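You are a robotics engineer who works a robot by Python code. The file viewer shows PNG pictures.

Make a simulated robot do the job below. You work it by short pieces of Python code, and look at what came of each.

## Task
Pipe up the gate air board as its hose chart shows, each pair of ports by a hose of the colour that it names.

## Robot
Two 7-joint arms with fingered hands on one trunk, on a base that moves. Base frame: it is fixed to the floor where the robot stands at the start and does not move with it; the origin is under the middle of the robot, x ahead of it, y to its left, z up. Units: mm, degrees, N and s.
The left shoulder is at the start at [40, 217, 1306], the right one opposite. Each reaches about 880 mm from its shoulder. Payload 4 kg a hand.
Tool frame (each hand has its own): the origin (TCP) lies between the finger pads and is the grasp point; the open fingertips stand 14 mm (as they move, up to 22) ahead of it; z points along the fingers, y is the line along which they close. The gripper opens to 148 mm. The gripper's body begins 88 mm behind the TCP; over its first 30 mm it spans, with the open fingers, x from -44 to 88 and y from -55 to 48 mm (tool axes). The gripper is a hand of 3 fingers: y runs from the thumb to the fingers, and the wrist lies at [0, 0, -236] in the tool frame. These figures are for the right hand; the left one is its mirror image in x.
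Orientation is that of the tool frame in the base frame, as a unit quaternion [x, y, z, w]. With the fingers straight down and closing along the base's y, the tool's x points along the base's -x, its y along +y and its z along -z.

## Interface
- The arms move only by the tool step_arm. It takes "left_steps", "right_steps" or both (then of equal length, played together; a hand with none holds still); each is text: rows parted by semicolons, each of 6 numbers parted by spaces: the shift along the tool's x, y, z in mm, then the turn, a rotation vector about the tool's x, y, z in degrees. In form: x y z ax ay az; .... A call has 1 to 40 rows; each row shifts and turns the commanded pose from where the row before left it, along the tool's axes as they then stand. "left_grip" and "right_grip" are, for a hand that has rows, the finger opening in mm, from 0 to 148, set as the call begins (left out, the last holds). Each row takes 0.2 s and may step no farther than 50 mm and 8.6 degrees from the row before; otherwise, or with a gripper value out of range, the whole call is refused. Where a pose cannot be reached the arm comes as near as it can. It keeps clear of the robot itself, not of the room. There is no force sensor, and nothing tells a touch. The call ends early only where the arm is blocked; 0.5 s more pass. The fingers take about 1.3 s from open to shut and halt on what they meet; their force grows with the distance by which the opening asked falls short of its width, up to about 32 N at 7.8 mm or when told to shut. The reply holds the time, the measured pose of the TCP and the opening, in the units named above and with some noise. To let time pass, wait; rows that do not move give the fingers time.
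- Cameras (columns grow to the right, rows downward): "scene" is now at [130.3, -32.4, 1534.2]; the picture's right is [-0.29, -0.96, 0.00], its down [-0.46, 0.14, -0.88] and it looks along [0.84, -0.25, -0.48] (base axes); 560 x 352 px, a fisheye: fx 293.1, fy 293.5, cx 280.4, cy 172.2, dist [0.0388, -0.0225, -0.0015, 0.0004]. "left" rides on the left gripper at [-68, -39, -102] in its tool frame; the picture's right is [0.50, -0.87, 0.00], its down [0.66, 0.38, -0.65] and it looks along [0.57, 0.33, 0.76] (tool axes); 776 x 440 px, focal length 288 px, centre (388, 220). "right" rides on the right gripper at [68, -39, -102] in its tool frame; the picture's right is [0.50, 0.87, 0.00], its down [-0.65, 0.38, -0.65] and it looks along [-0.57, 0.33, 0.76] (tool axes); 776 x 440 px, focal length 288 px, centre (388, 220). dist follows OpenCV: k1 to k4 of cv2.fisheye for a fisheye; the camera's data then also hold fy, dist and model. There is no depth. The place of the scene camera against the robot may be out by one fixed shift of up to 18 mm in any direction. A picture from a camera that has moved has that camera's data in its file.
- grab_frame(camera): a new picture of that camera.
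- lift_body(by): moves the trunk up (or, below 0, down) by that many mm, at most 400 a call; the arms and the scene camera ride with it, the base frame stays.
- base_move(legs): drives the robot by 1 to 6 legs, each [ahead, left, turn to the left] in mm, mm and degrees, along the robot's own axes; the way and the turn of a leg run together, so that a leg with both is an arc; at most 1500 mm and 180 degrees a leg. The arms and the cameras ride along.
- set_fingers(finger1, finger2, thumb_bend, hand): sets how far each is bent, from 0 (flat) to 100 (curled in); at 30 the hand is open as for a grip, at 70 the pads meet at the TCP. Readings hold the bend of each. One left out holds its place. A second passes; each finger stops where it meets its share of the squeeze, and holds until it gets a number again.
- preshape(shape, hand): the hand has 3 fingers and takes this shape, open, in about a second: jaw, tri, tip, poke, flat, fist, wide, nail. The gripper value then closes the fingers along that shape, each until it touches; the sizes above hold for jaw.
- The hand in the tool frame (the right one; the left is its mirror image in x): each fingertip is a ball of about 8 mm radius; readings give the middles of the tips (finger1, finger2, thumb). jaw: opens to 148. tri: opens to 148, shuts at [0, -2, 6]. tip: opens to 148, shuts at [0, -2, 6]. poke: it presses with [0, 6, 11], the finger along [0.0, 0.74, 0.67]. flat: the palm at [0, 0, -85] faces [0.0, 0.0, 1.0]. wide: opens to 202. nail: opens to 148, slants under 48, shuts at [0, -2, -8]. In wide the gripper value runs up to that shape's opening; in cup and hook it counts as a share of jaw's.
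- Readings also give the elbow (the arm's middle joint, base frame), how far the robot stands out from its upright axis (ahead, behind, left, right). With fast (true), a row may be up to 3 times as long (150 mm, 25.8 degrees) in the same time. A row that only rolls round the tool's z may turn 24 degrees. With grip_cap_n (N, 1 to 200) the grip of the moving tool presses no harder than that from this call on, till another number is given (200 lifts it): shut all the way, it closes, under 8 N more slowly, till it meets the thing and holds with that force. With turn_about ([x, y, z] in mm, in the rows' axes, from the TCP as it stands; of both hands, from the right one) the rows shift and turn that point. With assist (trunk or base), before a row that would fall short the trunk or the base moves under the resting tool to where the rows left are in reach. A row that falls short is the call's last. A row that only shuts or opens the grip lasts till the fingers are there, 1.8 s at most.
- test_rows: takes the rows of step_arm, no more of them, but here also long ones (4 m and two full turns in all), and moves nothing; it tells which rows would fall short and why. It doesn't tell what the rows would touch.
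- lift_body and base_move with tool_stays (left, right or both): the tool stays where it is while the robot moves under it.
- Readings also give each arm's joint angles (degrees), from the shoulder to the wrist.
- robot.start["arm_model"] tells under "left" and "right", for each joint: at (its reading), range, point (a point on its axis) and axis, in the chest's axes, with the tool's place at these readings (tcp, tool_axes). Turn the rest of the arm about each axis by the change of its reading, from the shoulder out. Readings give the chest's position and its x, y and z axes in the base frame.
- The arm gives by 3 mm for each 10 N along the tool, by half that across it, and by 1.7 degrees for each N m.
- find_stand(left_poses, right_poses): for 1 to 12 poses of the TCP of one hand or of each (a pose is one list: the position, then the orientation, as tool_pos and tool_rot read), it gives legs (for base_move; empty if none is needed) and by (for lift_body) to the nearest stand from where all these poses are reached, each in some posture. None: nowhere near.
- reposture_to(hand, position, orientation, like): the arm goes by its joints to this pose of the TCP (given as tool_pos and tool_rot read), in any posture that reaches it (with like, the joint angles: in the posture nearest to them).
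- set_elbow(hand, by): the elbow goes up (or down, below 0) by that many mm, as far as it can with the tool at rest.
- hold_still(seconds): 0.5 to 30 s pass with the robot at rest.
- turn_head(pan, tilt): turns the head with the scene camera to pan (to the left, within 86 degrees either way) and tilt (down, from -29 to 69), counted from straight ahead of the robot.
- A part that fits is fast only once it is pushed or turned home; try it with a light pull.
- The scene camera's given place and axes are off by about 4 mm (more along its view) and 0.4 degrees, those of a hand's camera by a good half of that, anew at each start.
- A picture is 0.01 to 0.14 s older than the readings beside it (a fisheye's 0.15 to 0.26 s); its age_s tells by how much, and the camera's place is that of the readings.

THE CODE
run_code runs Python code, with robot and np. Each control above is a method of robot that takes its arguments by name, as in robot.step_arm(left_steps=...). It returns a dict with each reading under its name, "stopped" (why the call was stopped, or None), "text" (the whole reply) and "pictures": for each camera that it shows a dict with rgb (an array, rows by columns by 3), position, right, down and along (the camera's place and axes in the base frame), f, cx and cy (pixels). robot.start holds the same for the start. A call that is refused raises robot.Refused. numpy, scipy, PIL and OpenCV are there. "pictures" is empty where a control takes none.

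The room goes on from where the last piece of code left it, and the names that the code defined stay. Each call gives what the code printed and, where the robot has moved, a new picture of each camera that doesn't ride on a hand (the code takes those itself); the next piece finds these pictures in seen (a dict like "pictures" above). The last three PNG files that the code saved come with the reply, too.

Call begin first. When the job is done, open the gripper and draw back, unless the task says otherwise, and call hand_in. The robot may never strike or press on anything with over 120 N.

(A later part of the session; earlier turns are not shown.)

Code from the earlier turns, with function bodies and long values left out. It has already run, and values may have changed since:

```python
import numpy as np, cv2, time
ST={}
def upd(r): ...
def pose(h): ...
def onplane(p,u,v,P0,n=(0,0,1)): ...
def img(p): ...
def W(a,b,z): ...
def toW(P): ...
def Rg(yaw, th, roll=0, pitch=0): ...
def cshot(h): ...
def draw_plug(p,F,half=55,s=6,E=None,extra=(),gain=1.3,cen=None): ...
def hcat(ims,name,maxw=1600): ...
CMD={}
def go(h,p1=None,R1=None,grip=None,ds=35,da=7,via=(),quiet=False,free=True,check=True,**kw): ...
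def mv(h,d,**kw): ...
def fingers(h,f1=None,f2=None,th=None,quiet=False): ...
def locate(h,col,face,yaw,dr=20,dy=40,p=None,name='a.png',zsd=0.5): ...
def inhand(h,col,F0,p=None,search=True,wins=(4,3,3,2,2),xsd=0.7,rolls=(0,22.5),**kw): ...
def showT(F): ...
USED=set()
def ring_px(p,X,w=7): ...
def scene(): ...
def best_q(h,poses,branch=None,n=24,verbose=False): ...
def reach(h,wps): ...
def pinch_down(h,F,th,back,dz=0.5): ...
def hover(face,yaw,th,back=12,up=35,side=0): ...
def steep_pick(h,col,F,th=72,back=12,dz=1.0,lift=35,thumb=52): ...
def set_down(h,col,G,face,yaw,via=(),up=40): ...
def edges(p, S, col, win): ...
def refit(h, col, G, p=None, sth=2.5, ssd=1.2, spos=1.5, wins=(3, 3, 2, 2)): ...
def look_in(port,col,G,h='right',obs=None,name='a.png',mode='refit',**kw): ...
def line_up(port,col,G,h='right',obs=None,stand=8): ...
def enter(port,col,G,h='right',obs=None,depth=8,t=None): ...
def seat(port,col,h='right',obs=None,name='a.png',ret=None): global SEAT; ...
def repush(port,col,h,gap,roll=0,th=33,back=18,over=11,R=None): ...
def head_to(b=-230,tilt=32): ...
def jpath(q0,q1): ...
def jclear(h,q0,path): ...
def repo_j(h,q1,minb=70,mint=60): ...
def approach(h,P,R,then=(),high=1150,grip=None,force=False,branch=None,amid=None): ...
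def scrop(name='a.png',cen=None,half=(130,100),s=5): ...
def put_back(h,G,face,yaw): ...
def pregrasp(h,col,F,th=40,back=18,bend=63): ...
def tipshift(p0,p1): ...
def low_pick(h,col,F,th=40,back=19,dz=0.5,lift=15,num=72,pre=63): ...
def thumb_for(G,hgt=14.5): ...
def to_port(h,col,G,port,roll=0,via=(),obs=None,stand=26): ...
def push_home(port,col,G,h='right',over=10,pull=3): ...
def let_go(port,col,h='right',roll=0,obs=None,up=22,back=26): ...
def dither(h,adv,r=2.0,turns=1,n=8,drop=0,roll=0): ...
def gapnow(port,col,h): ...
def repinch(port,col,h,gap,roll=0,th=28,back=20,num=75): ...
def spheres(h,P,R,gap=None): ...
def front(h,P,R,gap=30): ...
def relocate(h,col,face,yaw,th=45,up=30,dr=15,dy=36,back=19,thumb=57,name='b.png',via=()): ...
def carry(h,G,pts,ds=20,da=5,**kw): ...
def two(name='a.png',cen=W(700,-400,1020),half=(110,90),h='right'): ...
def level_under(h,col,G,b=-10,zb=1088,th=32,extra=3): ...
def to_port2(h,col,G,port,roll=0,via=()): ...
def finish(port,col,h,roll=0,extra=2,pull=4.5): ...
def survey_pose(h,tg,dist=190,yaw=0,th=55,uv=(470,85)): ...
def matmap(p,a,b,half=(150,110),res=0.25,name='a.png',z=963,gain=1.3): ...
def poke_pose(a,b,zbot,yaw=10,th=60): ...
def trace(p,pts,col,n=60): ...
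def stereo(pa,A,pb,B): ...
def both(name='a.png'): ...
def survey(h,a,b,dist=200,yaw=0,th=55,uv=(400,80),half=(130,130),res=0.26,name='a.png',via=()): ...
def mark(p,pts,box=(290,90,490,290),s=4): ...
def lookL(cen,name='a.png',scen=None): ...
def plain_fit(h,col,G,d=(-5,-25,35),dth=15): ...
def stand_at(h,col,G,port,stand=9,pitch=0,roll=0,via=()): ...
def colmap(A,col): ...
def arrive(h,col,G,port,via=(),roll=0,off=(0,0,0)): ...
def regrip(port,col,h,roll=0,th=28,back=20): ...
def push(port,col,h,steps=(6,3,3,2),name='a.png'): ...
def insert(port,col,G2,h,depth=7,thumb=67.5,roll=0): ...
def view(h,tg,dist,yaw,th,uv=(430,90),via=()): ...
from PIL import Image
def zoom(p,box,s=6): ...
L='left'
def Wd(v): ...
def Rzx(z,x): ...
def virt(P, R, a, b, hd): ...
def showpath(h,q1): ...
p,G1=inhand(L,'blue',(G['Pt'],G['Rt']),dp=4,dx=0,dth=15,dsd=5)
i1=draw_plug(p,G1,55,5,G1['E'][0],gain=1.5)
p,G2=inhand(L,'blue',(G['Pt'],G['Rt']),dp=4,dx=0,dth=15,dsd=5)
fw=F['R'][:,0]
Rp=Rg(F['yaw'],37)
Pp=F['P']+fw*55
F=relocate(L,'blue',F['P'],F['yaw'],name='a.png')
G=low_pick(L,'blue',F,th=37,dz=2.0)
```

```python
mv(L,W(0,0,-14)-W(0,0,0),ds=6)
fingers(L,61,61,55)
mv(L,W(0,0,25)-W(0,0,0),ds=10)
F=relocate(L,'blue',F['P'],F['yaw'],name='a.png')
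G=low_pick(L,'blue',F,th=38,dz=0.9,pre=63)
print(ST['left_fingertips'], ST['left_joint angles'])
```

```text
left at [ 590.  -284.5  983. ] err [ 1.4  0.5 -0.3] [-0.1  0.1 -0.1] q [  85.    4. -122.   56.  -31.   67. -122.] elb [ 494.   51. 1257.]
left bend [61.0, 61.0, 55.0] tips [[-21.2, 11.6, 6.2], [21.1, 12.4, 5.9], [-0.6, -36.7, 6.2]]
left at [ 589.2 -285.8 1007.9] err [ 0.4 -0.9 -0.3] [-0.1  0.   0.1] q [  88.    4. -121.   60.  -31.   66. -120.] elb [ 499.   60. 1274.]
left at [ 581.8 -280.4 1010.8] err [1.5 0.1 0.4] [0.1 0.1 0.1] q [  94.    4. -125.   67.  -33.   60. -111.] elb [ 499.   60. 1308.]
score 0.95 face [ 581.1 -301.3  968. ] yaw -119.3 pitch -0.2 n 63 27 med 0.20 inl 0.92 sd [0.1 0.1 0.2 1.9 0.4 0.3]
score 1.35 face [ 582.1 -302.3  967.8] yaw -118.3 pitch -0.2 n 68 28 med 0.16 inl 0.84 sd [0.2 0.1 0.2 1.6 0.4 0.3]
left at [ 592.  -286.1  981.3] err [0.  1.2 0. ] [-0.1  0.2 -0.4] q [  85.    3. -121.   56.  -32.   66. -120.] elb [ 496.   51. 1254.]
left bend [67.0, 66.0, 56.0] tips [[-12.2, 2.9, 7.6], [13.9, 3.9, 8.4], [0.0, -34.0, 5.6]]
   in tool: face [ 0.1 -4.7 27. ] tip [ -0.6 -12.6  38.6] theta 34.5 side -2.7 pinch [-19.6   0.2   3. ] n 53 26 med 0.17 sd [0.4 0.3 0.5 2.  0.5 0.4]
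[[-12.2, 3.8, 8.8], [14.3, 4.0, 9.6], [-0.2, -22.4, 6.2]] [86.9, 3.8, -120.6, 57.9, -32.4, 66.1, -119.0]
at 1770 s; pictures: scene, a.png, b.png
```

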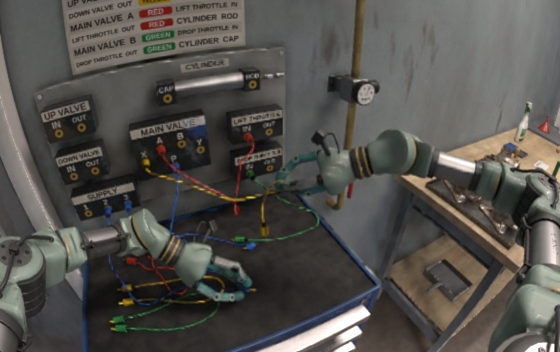

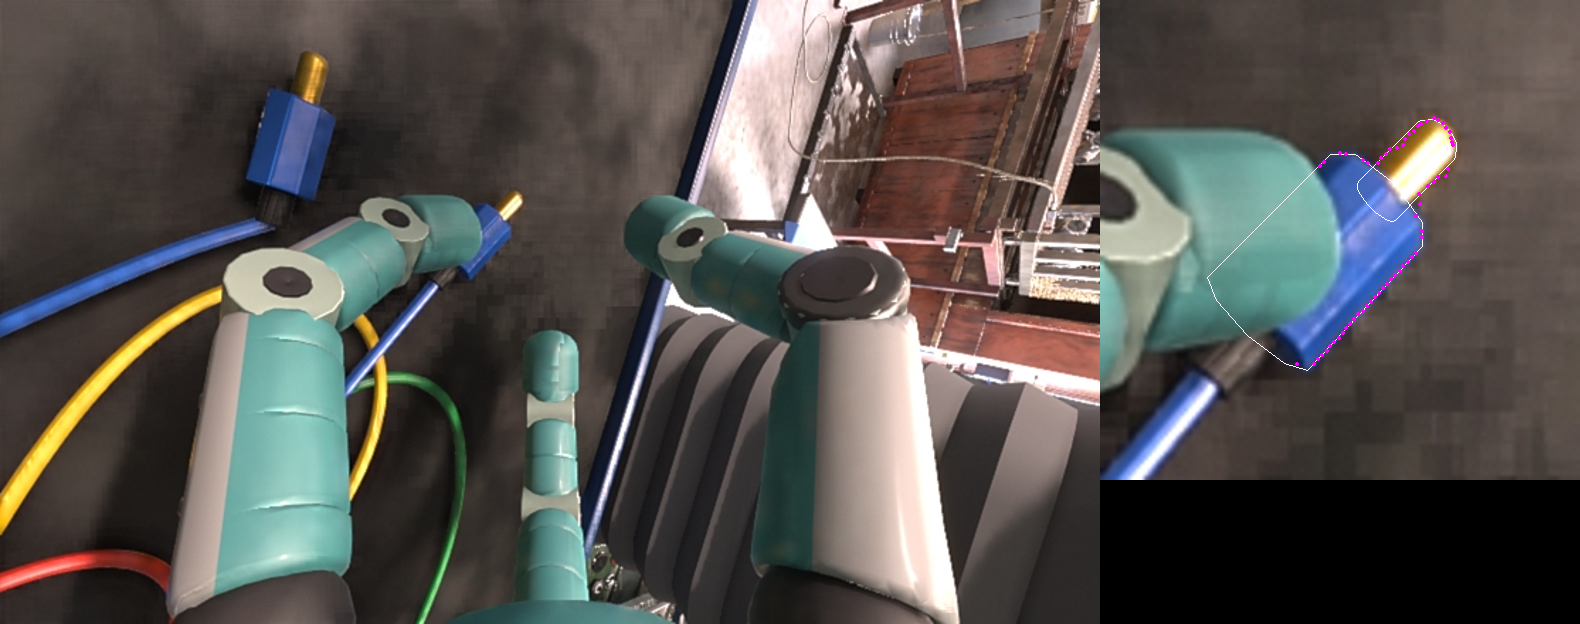

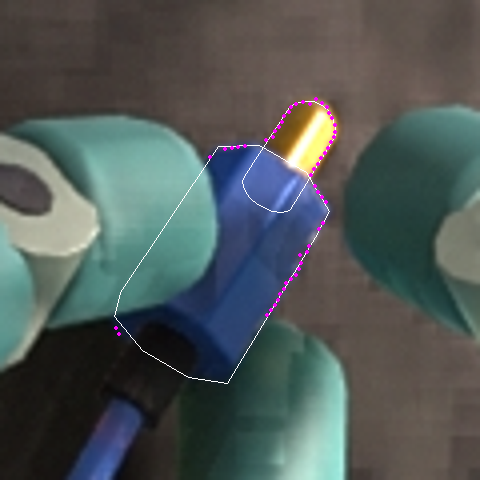

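```python
head_to(-100)
G2=arrive(L,'blue',G,'DIN',via=[(570,-280,1040,-105),(580,-200,1110,-65),(630,-90,1180,-25),(720,5,1215,0)])
```

```text
left at [ 781.5   24.  1225.4] err [-2.1  1.  -0.9] [0.2 0.1 0.2] q [ 120.   34. -125.  102.   66.  -57.  -76.] elb [ 410.  241. 1446.]
   in tool: face [-1.1 -5.5 24.8] tip [ -2.5 -14.9  35.1] theta 42.6 side -5.8 pinch [-18.    1.    3.6] n 65 30 med 0.11 sd [0.4 0.2 0.4 4.5 0.5 0.6]
[[-12.2, 3.8, 8.8], [14.3, 4.0, 9.6], [-0.2, -22.4, 6.2]]
left at [ 803.1   23.9 1226.5] err [-0.2  0.6 -0.1] [ 0.1 -0.  -0.1] q [ 119.   33. -122.   92.   82.  -50.  -98.] elb [ 419.  235. 1441.]
   rings [('UOUT', 9.65, 60), ('DIN', 9.79, 60), ('S1', 10.29, 46)] cam fix [ 0.3 -0.6 -0.5]
   tip-port [-9.8  0.7  0.2] yaw -0.0 pitch 1.7
at 1782 s; pictures: scene, a.png
```

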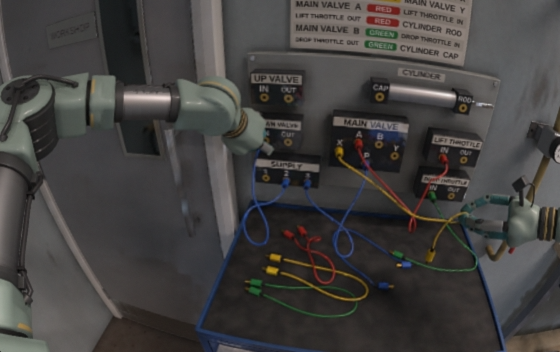

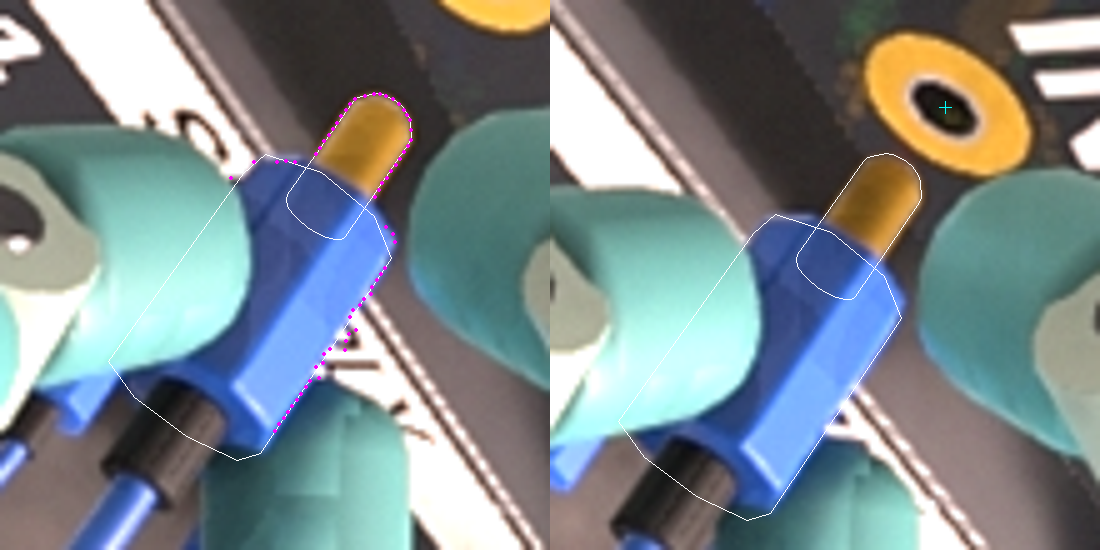

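```python
p,G3=inhand(L,'blue',(G2['Pt'],G2['Rt']),dp=4,dx=0,dth=15,dsd=5); showT(G3)
p,G4=inhand(L,'blue',(G['Pt'],G['Rt']),dp=4,dx=0,dth=15,dsd=5); showT(G4)
hcat([draw_plug(p,G3,55,5,G3['E'][0],gain=1.5),draw_plug(p,G4,55,5,G4['E'][0],gain=1.5)],'a.png')
```

```text
in tool: face [-0.5 -5.6 26.2] tip [ -1.3 -14.5  36.9] theta 39.6 side -3.6 pinch [-19.2   2.    2.9] n 66 28 med 0.15 sd [0.3 0.2 0.4 3.7 0.3 0.6]
   in tool: face [-0.7 -5.7 25.4] tip [ -1.8 -14.6  36.1] theta 39.5 side -4.4 pinch [-18.7  -0.3   2.9] n 64 26 med 0.19 sd [0.3 0.2 0.3 2.1 0.5 0.4]
at 1783 s; pictures: scene, a.png
```

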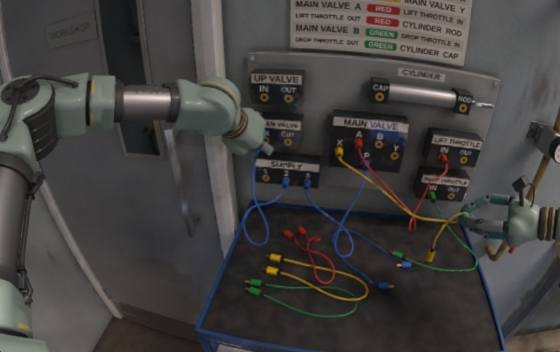

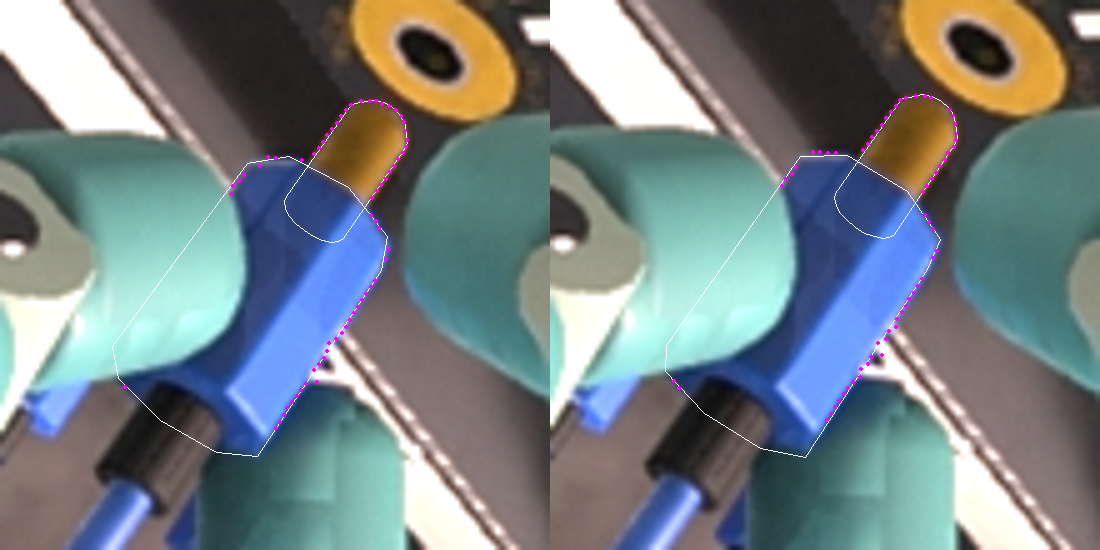

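```python
G2=stand_at(L,'blue',G4,'DIN',9)
g=insert('DIN','blue',G2,L)
print(g,USED)
```

```text
left at [ 801.7   23.6 1227.2] err [-0.7  0.7  0.7] [ 0.2  0.1 -0.2] q [ 119.   33. -122.   93.   78.  -52.  -93.] elb [ 418.  234. 1443.]
   rings [('UOUT', 9.69, 60), ('DIN', 9.76, 60), ('S1', 10.27, 47)] cam fix [ 0.6 -0.9  0.6]
   tip-port [-9.5  0.5 -0.3] yaw -0.2 pitch -0.1
left at [ 816.1   23.2 1228. ] err [-2.6  0.6  1. ] [ 0.   0.1 -0.2] q [ 118.   32. -122.   89.   80.  -51.  -97.] elb [ 425.  225. 1436.]
   rings [('UOUT', 9.79, 60), ('DIN', 9.77, 41), ('DOUT', 10.08, 59)] cam fix [ 1.1 -0.4  0. ]
   tip-port [ 5.2 -0.1  1.1] yaw -0.1 pitch -0.1
left bend [67.0, 65.0, 66.0] tips [[-12.2, 3.8, 8.8], [14.3, 4.0, 9.6], [-0.2, -14.0, 5.6]]
  seat DIN left [-5.1 -0.8  0.6] coarse 4.0 n 30 med 0.12 ['UOUT']
     yield [-2.4  0.9  2.2] [[-11.3, 5.9, 8.0], [15.6, 5.5, 8.4], [-0.2, -14.0, 5.6]]
  seat DIN left [-4.1 -0.2  0.1] coarse 1.0 n 32 med 0.08 ['UOUT']
     yield [-3.8  0.2  1.5] [[-10.7, 7.1, 7.9], [15.0, 6.3, 9.5], [-0.2, -14.0, 5.6]]
  seat DIN left [-1.3 -0.   0.1] coarse 0.0 n 35 med 0.19 ['UOUT', 'DOUT']
     yield [-2.4 -0.4  1.1] [[-10.7, 7.1, 7.9], [15.0, 6.3, 9.5], [-0.2, -14.0, 5.6]]
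gap 1.2738946792926211
  push yield [-5.5 -0.3  0.8]
  seat DIN left [-0.4 -0.1  0.1] coarse 0.0 n 26 med 0.17 ['UOUT']
     yield [ 3.6  0.4 -1.2] [[-12.1, 4.0, 6.9], [15.0, 2.6, 8.7], [0.4, -13.3, 6.5]]
  gap under pull 0.393765526853003
  seat DIN left [-0.6  0.2  0. ] coarse 0.0 n 64 med 0.08 ['UIN', 'DOUT']
1.2738946792926211 {'RIN', 'S3', 'A', 'P', 'S2', 'DIN', 'X', 'LIN'}
at 1810 s; pictures: scene, b.png, c.png, a.png
```

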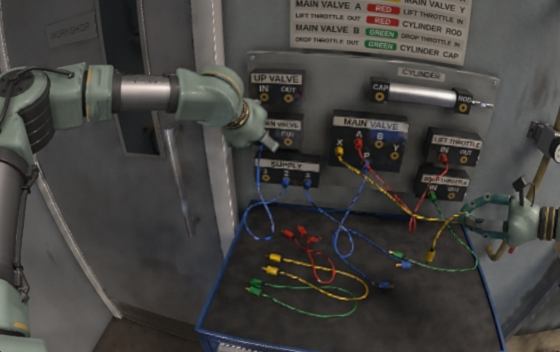

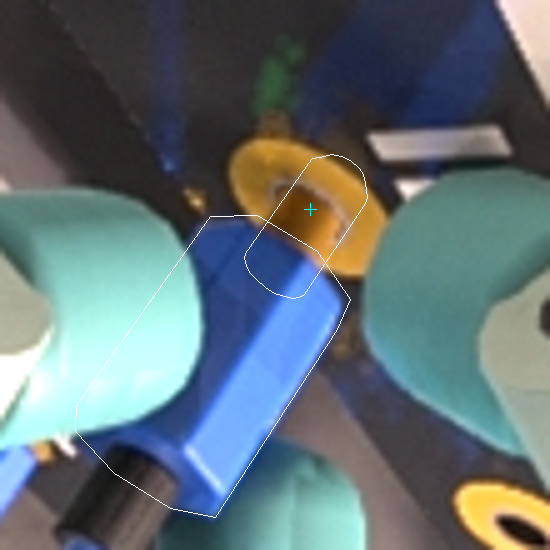

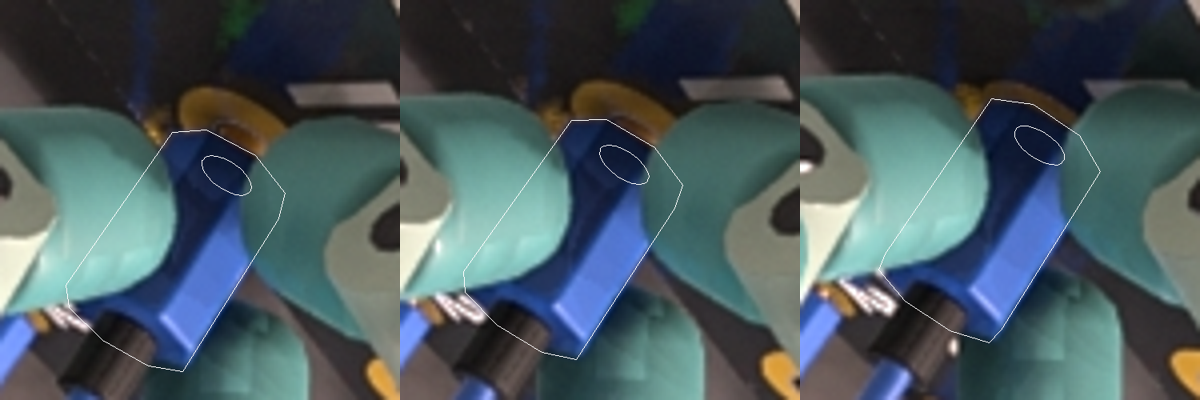

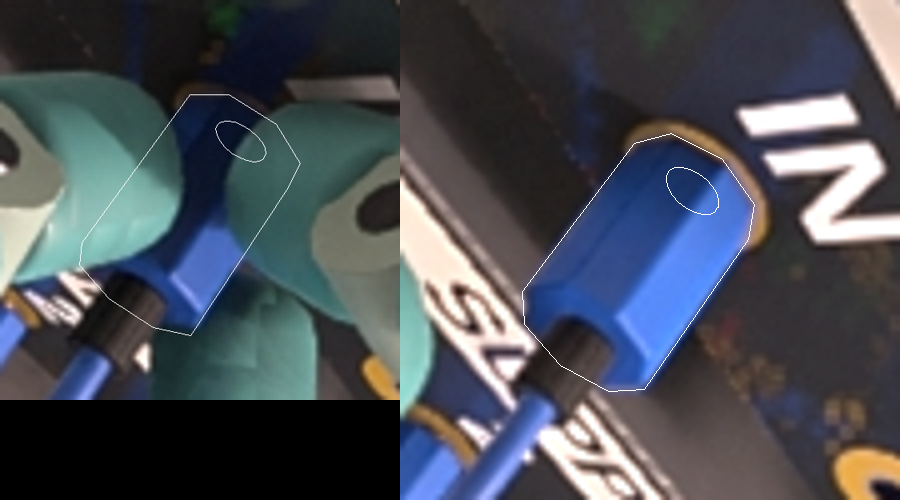

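```python
P0,R0=CMD[L]
go(L,W(640,10,1290),Rg(-15,45),via=[(P0+Wd((-60,0,25)),R0)],ds=25)
go('right',W(670,-410,1270),CMD['right'][1],ds=18)
head_to(-220)
go(L,W(570,-200,1130),Rg(-40,55),via=[(W(570,-100,1220),Rg(-30,50))],ds=30)
pl=cshot(L)
Image.fromarray(pl['rgb']).resize((776*2,440*2),Image.LANCZOS).save('l.png')
scene(); scrop('a.png',cen=None)
```

```text
left at [ 638.1    9.6 1292.2] err [-1.9 -0.4  2.2] [-0.  0.  0.] q [ 139.   44. -122.  121.   96.  -62.  -96.] elb [ 328.  291. 1499.]
right at [ 668.8 -409.3 1269.8] err [-1.2  0.7 -0.2] [ 0.   0.1 -0.1] q [  92.   69.  -80.  104.  -75.   46. -114.] elb [ 291. -710. 1313.]
left at [ 570.2 -200.2 1130.3] err [ 0.2 -0.2  0.3] [-0.2 -0.3  0.3] q [ 117.   17. -117.  123.   78.  -56.  -85.] elb [ 456.  139. 1450.]
at 1820 s; pictures: scene, l.png, a.png
```

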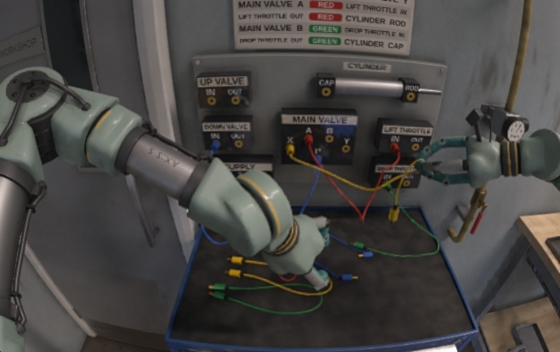

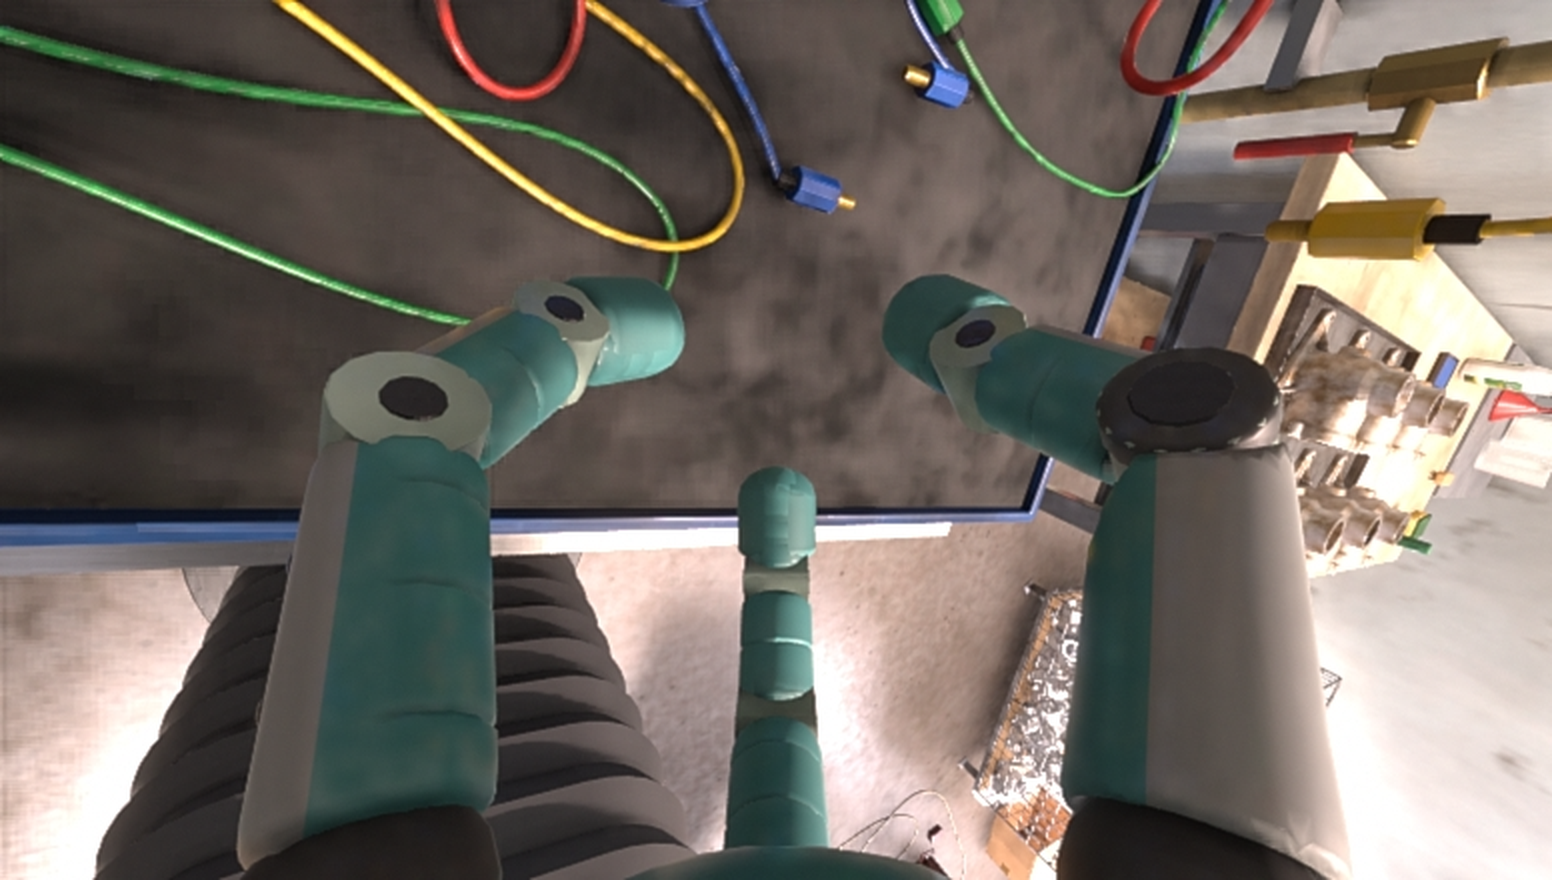

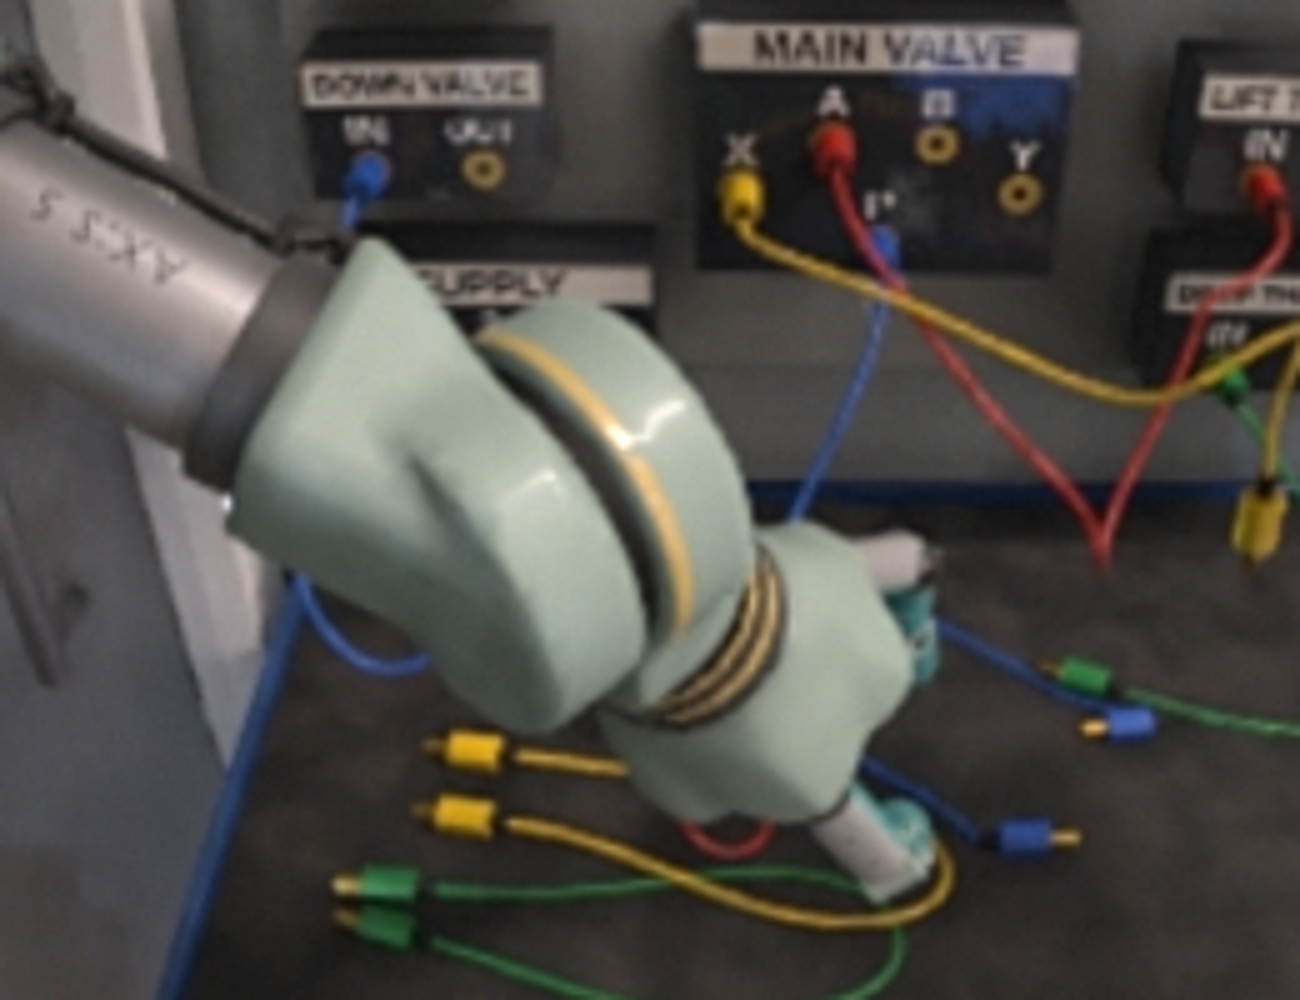

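```python
f0=toW(onplane(pl,832/2,197/2,W(0,0,968))); print(f0)
F=locate(L,'blue',W(*f0),-85,dr=15,dy=40,p=pl,name=None)
F=relocate(L,'blue',F['P'],F['yaw'],th=64,up=35,back=13,name='a.png')
G=steep_pick(L,'blue',F,th=66,back=13,dz=1.8,lift=15)
print(ST['left_fingertips'])
```

```text
[ 650.1 -310.   968. ]
score 1.24 face [ 650.9 -309.4  968. ] yaw -87.9 pitch 0.1 n 40 16 med 0.36 inl 0.75 sd [0.2 0.2 0.2 1.8 0.5 0.5]
Traceback (most recent call last):
  File "code273", line 3, in <module>
    F=relocate(L,'blue',F['P'],F['yaw'],th=64,up=35,back=13,name='a.png')
  File "code121", line 4, in relocate
    go(h,P,R,via=via,ds=25,da=6)
    ~~^^^^^^^^^^^^^^^^^^^^^^^^^^
Halt: left hand would fall short: row 9 (row 9: joint 7 at its end (1 is at the shoulder); short by 13.0 mm and 4.0 degrees; another posture of the arm reaches the last pose; with assist the robot looks for a place from which the rows are in reach)
left fingertips at the last pose, as now bent (base frame): [[717.0, -143.0, 1001.0], [664.0, -156.0, 1001.0], [702.0, -193.0, 1023.0]]
at 1821 s; pictures: scene
```

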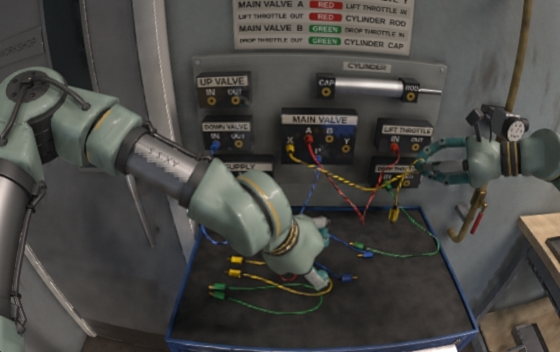

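```python
P_,R_=hover(F['P'],F['yaw'],64,13,35,side=-8)
for via in ([(W(545,-230,1060),Rg(-50,55)),(W(545,-260,1030),Rg(-90,45)),(W(560,-285,1030),Rg(-100,55))],
            [(W(545,-230,1060),Rg(-50,55)),(W(550,-280,1030),Rg(-88,62))]):
    print(reach(L,via+[(P_,R_)])[:150])
```

```text
every row is in reach
left fingertips at the last pose, as now bent (base frame): [[717.0, -143.0, 1000.0], [664.0, -156.0, 1001.0], [702.0, -193.0, 1
every row is in reach
left fingertips at the last pose, as now bent (base frame): [[717.0, -143.0, 1000.0], [664.0, -156.0, 1001.0], [702.0, -193.0, 1
at 1821 s; pictures: scene
```

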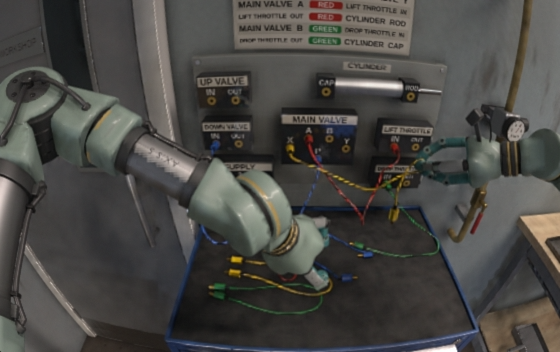

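```python
F=relocate(L,'blue',F['P'],F['yaw'],th=64,up=35,back=13,name='a.png',via=[(W(545,-230,1060),Rg(-50,55)),(W(550,-280,1030),Rg(-88,62))])
G=steep_pick(L,'blue',F,th=66,back=13,dz=1.8,lift=15)
print(ST['left_fingertips'])
```

```text
left at [ 643.3 -306.  1014.1] err [ 0.6 -1.7  0.7] [ 0.  -0.1 -0.3] q [ 108.  -11. -143.   69.  -24.   37.  -67.] elb [ 478.  -33. 1387.]
score 1.24 face [ 648.8 -309.3  967.9] yaw -89.5 pitch -0.1 n 70 37 med 0.27 inl 0.77 sd [0.1 0.1 0.2 1.9 0.5 0.3]
left at [ 648.9 -304.4  982.4] err [ 0.1 -0.   2.4] [-0.3 -0.1 -0.1] q [ 100.  -10. -139.   62.  -37.   41.  -64.] elb [ 484.  -28. 1349.]
left bend [67.0, 66.0, 52.0] tips [[-13.8, 3.3, 5.7], [12.9, 3.0, 8.7], [0.4, -41.4, 5.8]]
   in tool: face [-0.4 -3.4 17.7] tip [  0.2 -16.3  23. ] theta 67.7 side 2.2 pinch [-10.8   2.1   7.1] n 61 42 med 0.11 sd [0.2 0.1 0.4 2.8 0.6 0.6]
[[-12.1, 3.4, 6.7], [11.5, 4.2, 6.8], [0.4, -41.4, 5.8]]
at 1834 s; pictures: scene, a.png, b.png
```

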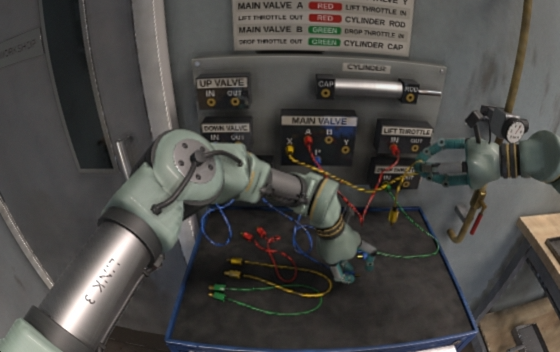

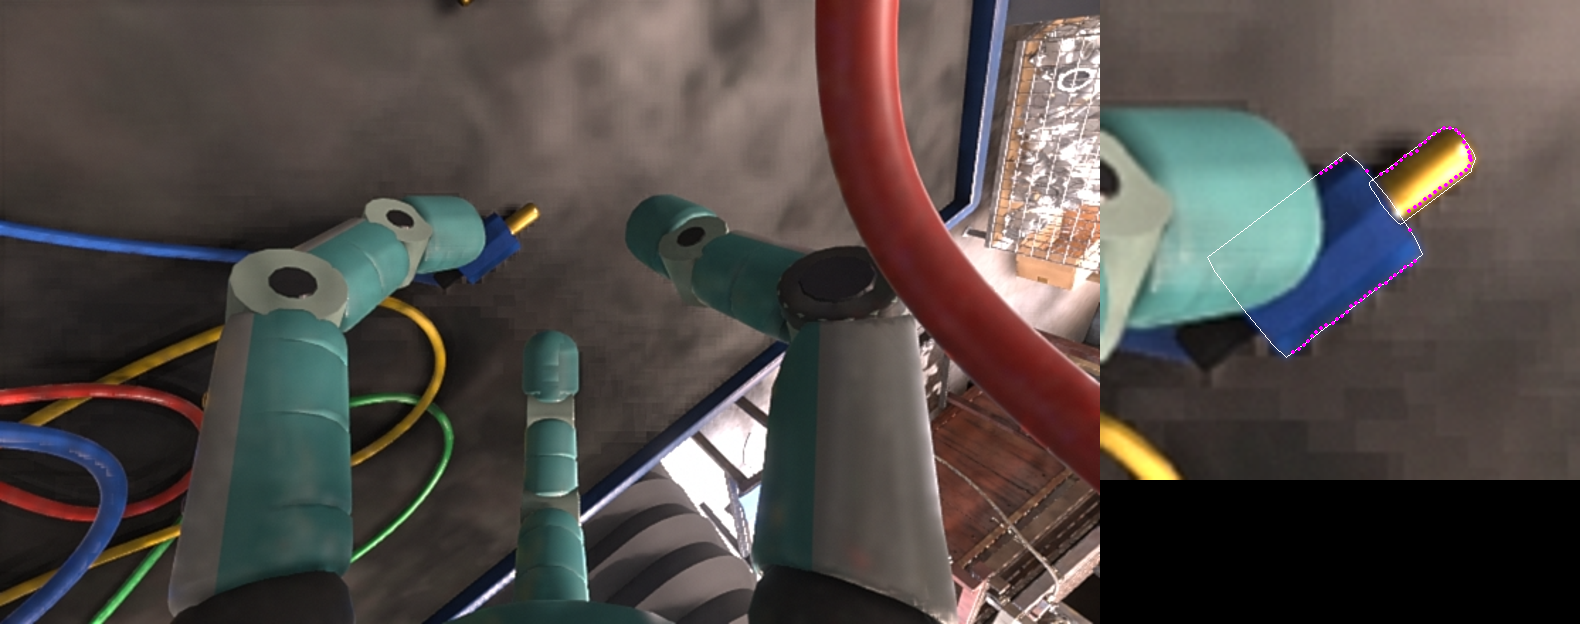

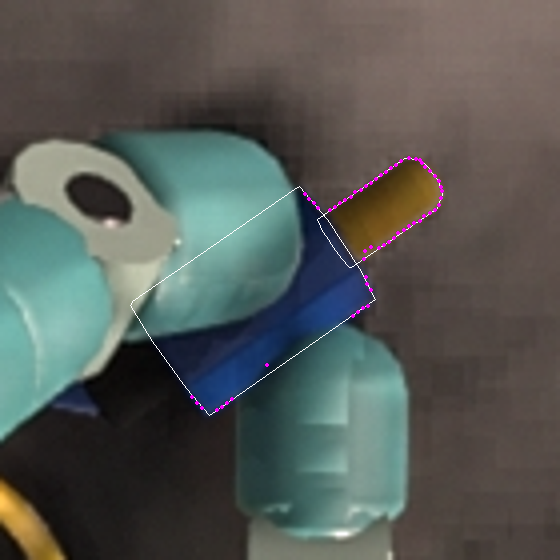

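```python
set_down(L,'blue',G,W(590,-335,968),-112,up=12)
F=relocate(L,'blue',W(590,-335,968),-115,name='a.png')
G=low_pick(L,'blue',F,th=38,dz=0.9,pre=63)
print(ST['left_fingertips'], ST['left_joint angles'])
```

```text
left at [ 594.3 -326.2  997.1] err [ 1.3 -0.6  0.5] [0.1 0.2 0. ] q [ 100.   -9. -126.   65.  -57.   56.  -73.] elb [ 488.  -24. 1339.]
   in tool: face [ 0.2 -3.2 18.7] tip [  0.9 -16.1  24.1] theta 67.3 side 2.8 pinch [-11.5   0.4   8.4] n 59 42 med 0.21 sd [0.3 0.1 0.4 2.3 0.3 0.8]
left at [ 588.9 -318.1 1011. ] err [-0.2 -0.2  0.6] [ 0.2  0.  -0. ] q [  88.    3. -111.   64.  -51.   60.  -96.] elb [ 498.   45. 1274.]
score 1.12 face [ 587.3 -330.1  968. ] yaw -123.1 pitch -0.1 n 55 23 med 0.18 inl 0.98 sd [0.1 0.1 0.2 1.9 0.4 0.3]
score 1.39 face [ 588.6 -331.5  967.9] yaw -122.5 pitch -0.3 n 68 28 med 0.12 inl 0.88 sd [0.2 0.1 0.2 1.6 0.4 0.3]
left at [ 598.8 -318.7  981.4] err [ 0.4 -1.1 -0.2] [-0.   0.2 -0.2] q [  79.   -4. -109.   40.  -51.   82. -123.] elb [ 486.    1. 1220.]
left bend [66.0, 67.0, 56.0] tips [[-12.6, 3.0, 7.7], [13.6, 2.5, 7.4], [-0.2, -34.0, 6.2]]
   in tool: face [ 0.2 -4.2 25.8] tip [  0.  -12.7  36.9] theta 37.5 side -1.0 pinch [-18.7  -1.1   5.5] n 50 26 med 0.29 sd [0.4 0.2 0.4 3.3 0.7 0.4]
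[[-12.6, 3.0, 7.7], [13.6, 2.5, 7.4], [0.3, -22.6, 5.5]] [80.7, -2.9, -108.1, 43.1, -50.9, 80.6, -120.6]
at 1852 s; pictures: scene, a.png, b.png
```

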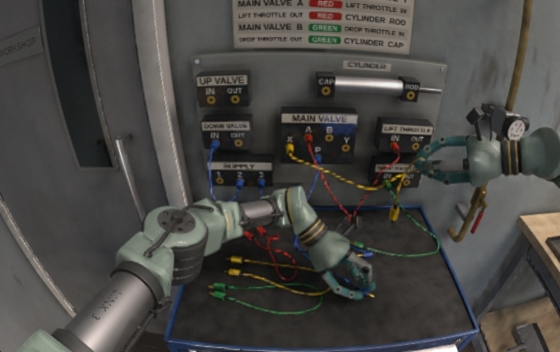

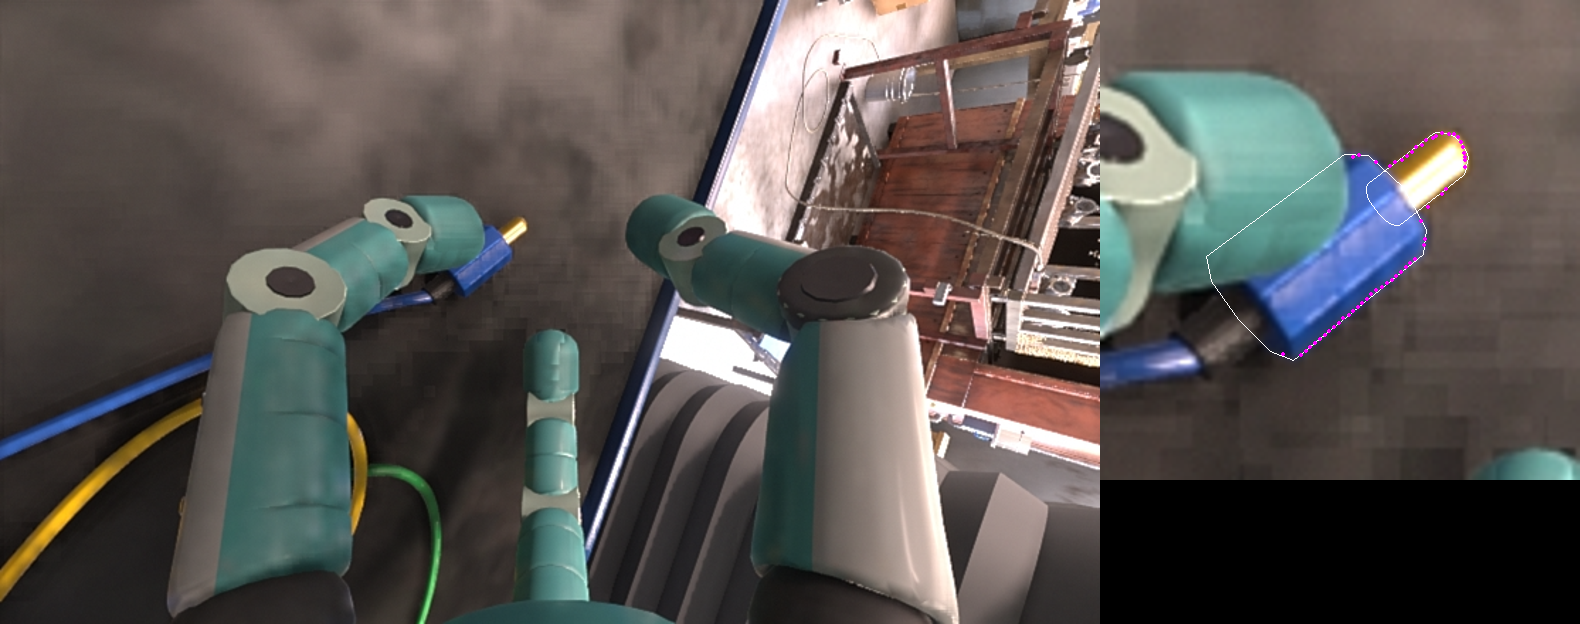

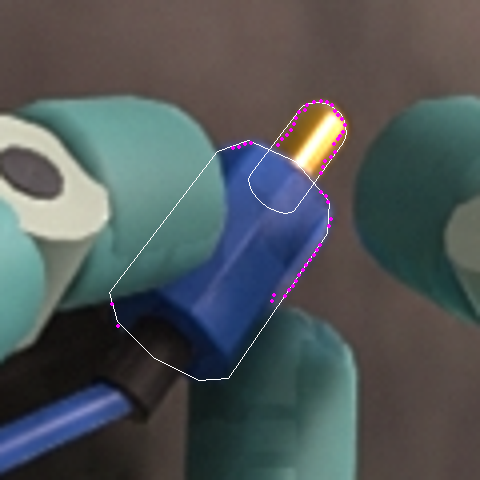

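```python
def lower_pinch(h,col,G,lift=15,dz=1.8,ease=65):
    mv(h,Wd((0,0,-lift)),ds=6)
    fingers(h,ease,ease,57)
    mv(h,Wd((0,0,-dz)),ds=6,free=False)
    fingers(h,72,72)
    mv(h,Wd((0,0,lift+dz)),ds=6,quiet=True)
    fingers(h,th=62,quiet=True)
    p,G1=inhand(h,col,(G['Pt'],G['Rt']),dp=4,dx=0,dth=15,dsd=5); showT(G1); print(ST[h+'_fingertips'])
    draw_plug(p,G1,55,5,G1['E'][0],gain=1.5).save('b.png')
    return G1
G=lower_pinch(L,'blue',G)
```

```text
left at [ 599.1 -317.   981.6] err [ 0.9  0.6 -0.2] [ 0.1  0.  -0.4] q [  79.   -4. -108.   40.  -51.   82. -123.] elb [ 483.    2. 1222.]
left bend [65.0, 65.0, 56.0] tips [[-14.5, 8.5, 5.5], [14.7, 8.2, 6.0], [0.0, -34.9, 6.0]]
left at [ 598.6 -318.2  980.8] err [ 0.1 -0.6  0.9] [ 0.1 -0.  -0.2] q [  79.   -4. -108.   40.  -51.   82. -123.] elb [ 486.    2. 1220.]
left bend [66.0, 65.0, 56.0] tips [[-12.9, 6.1, 7.9], [14.1, 5.9, 9.2], [0.0, -34.9, 6.0]]
   in tool: face [-0.3 -2.8 27.1] tip [ -0.6 -11.   38.4] theta 35.8 side -1.5 pinch [-20.2   0.1   3.7] n 58 25 med 0.32 sd [0.4 0.3 0.5 2.3 0.5 0.5]
[[-12.9, 6.1, 7.9], [14.1, 5.9, 9.2], [-0.2, -23.4, 5.5]]
at 1859 s; pictures: scene, b.png
```

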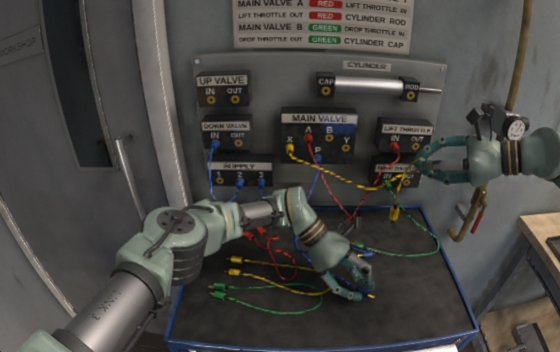

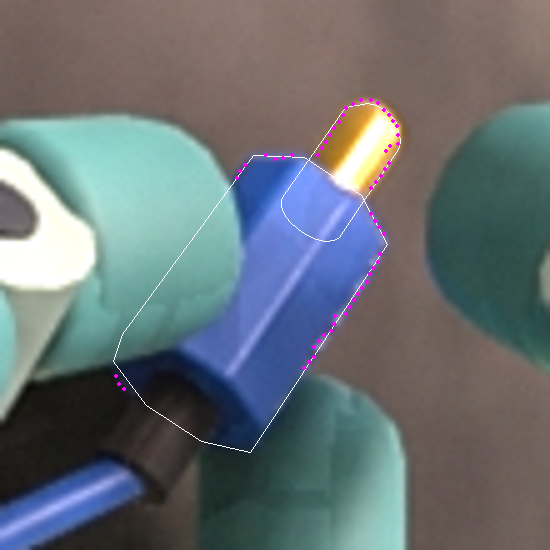

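```python
head_to(-120)
carry(L,G,[(575,-310,1030,-108),(570,-220,1080,-70),(600,-110,1105,-30),(670,-10,1105,0)],ds=18)
p=cshot(L); img(p).resize((1552,880),Image.BICUBIC).save('l.png')
p,G1=inhand(L,'blue',(G['Pt'],G['Rt']),p=p,dp=4,dx=0,dth=15,dsd=5); showT(G1)
scene(); scrop('a.png')
```

```text
left at [ 643.8   -9.9 1119.8] err [-2.6 -0.4  1.2] [-0.1 -0.   0.3] q [ 110.   34. -126.  132.   56.  -89.  -38.] elb [ 433.  242. 1395.]
   in tool: face [-0.3 -2.5 27.4] tip [ -0.8 -11.1  38.5] theta 38.0 side -2.2 pinch [-20.1   1.7   4.6] n 65 27 med 0.11 sd [0.3 0.2 0.3 4.3 0.4 0.6]
at 1867 s; pictures: scene, l.png, a.png
```

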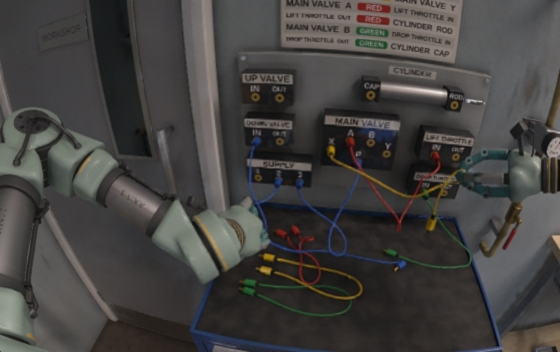

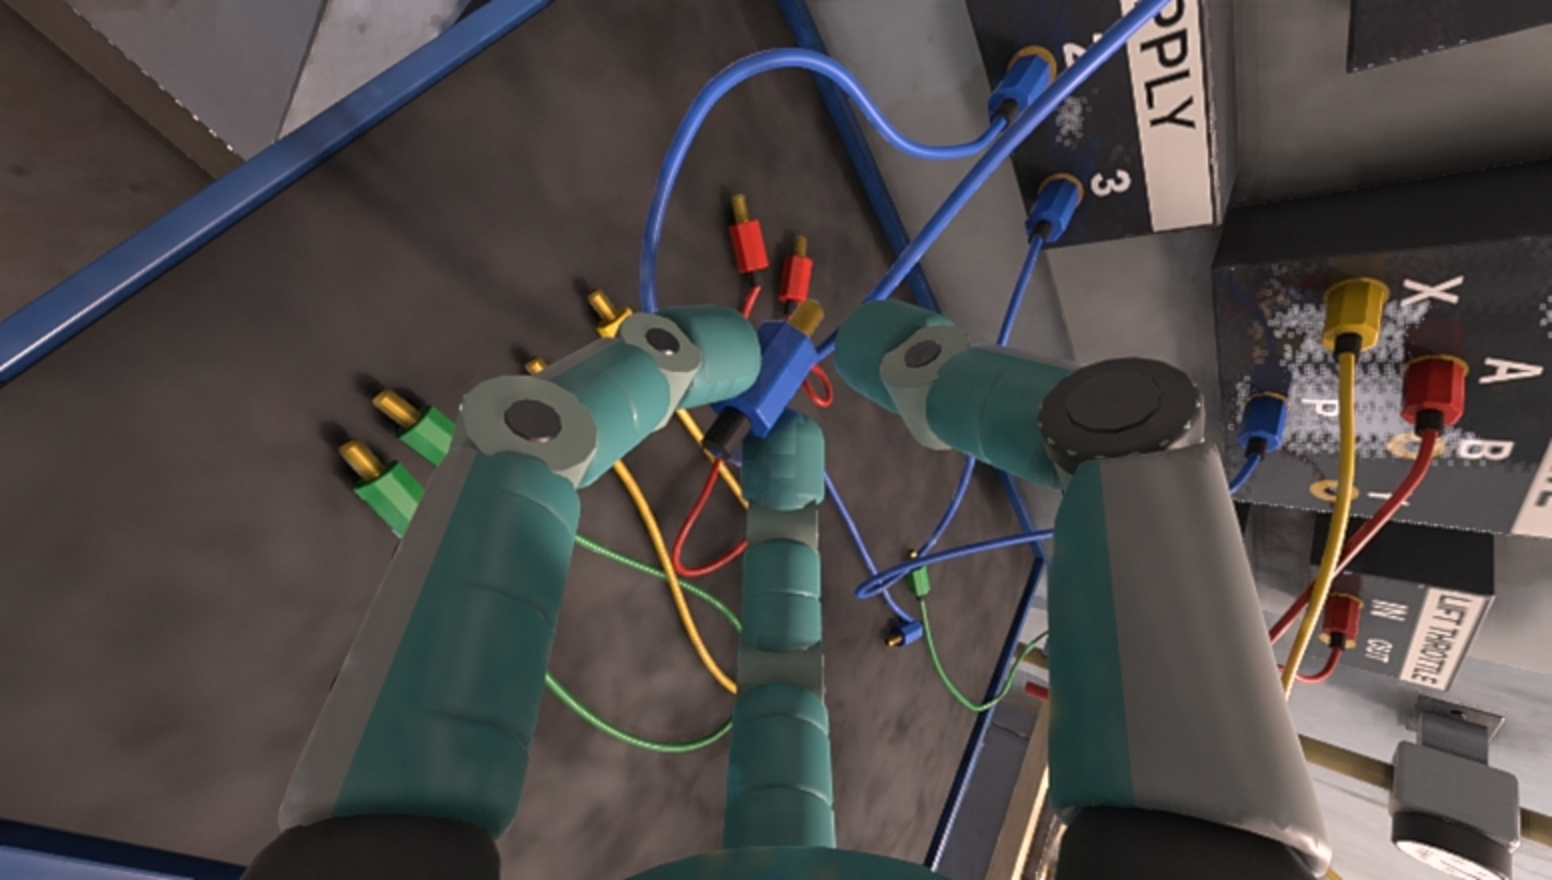

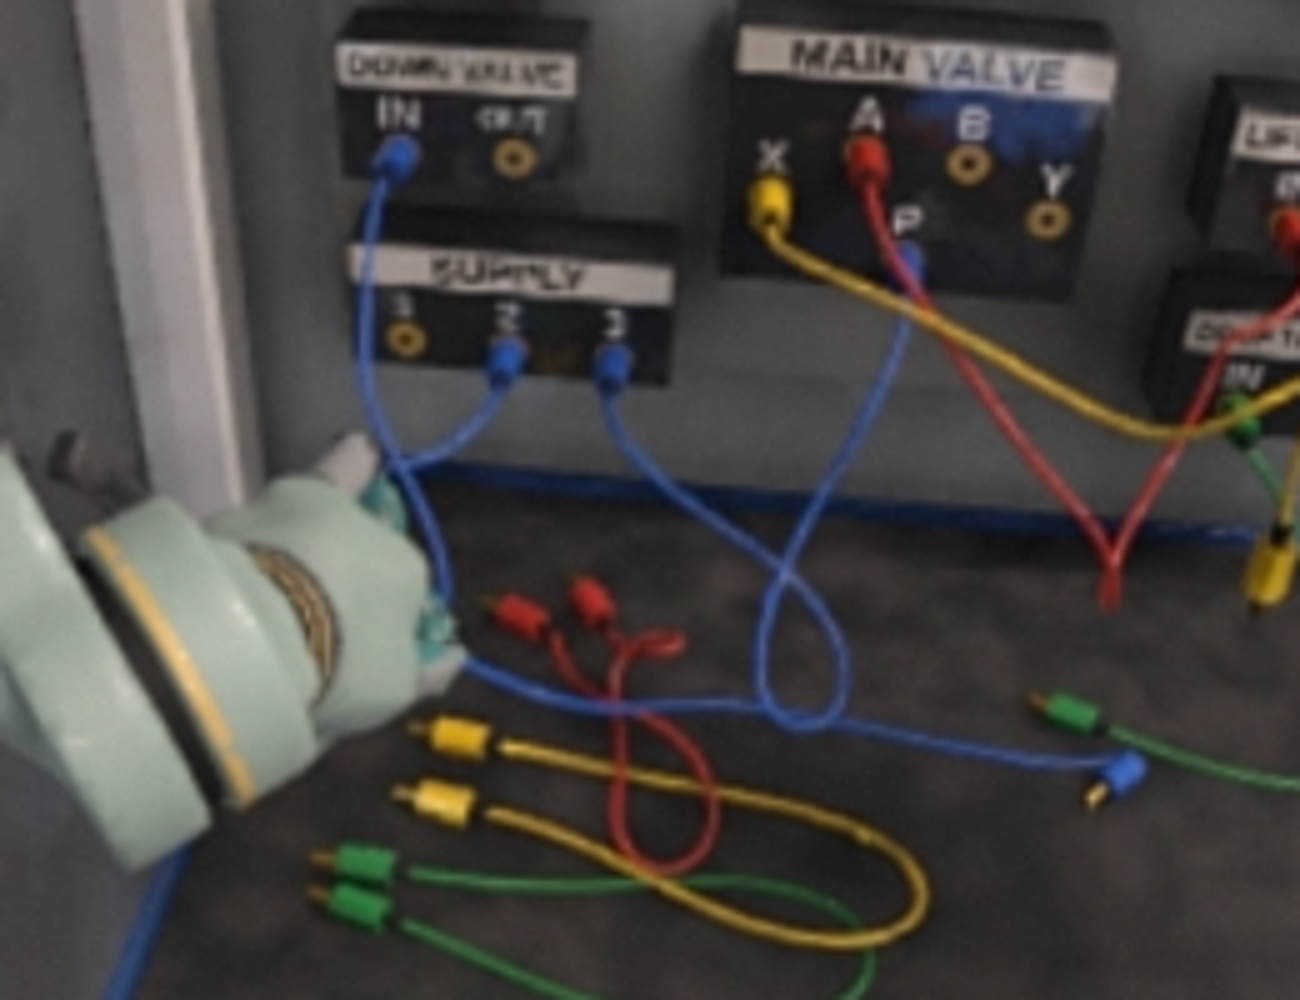

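```python
pa=p
carry(L,G,[(680,60,1115,0)],ds=18)
pb=cshot(L); img(pb).resize((1552,880),Image.BICUBIC).save('l.png')
```

```text
left at [ 655.1   61.2 1128.5] err [-1.3  0.7 -0.1] [-0.1 -0.   0.3] q [ 111.   48. -125.  131.   51.  -79.  -54.] elb [ 380.  310. 1381.]
at 1870 s; pictures: scene, l.png
```

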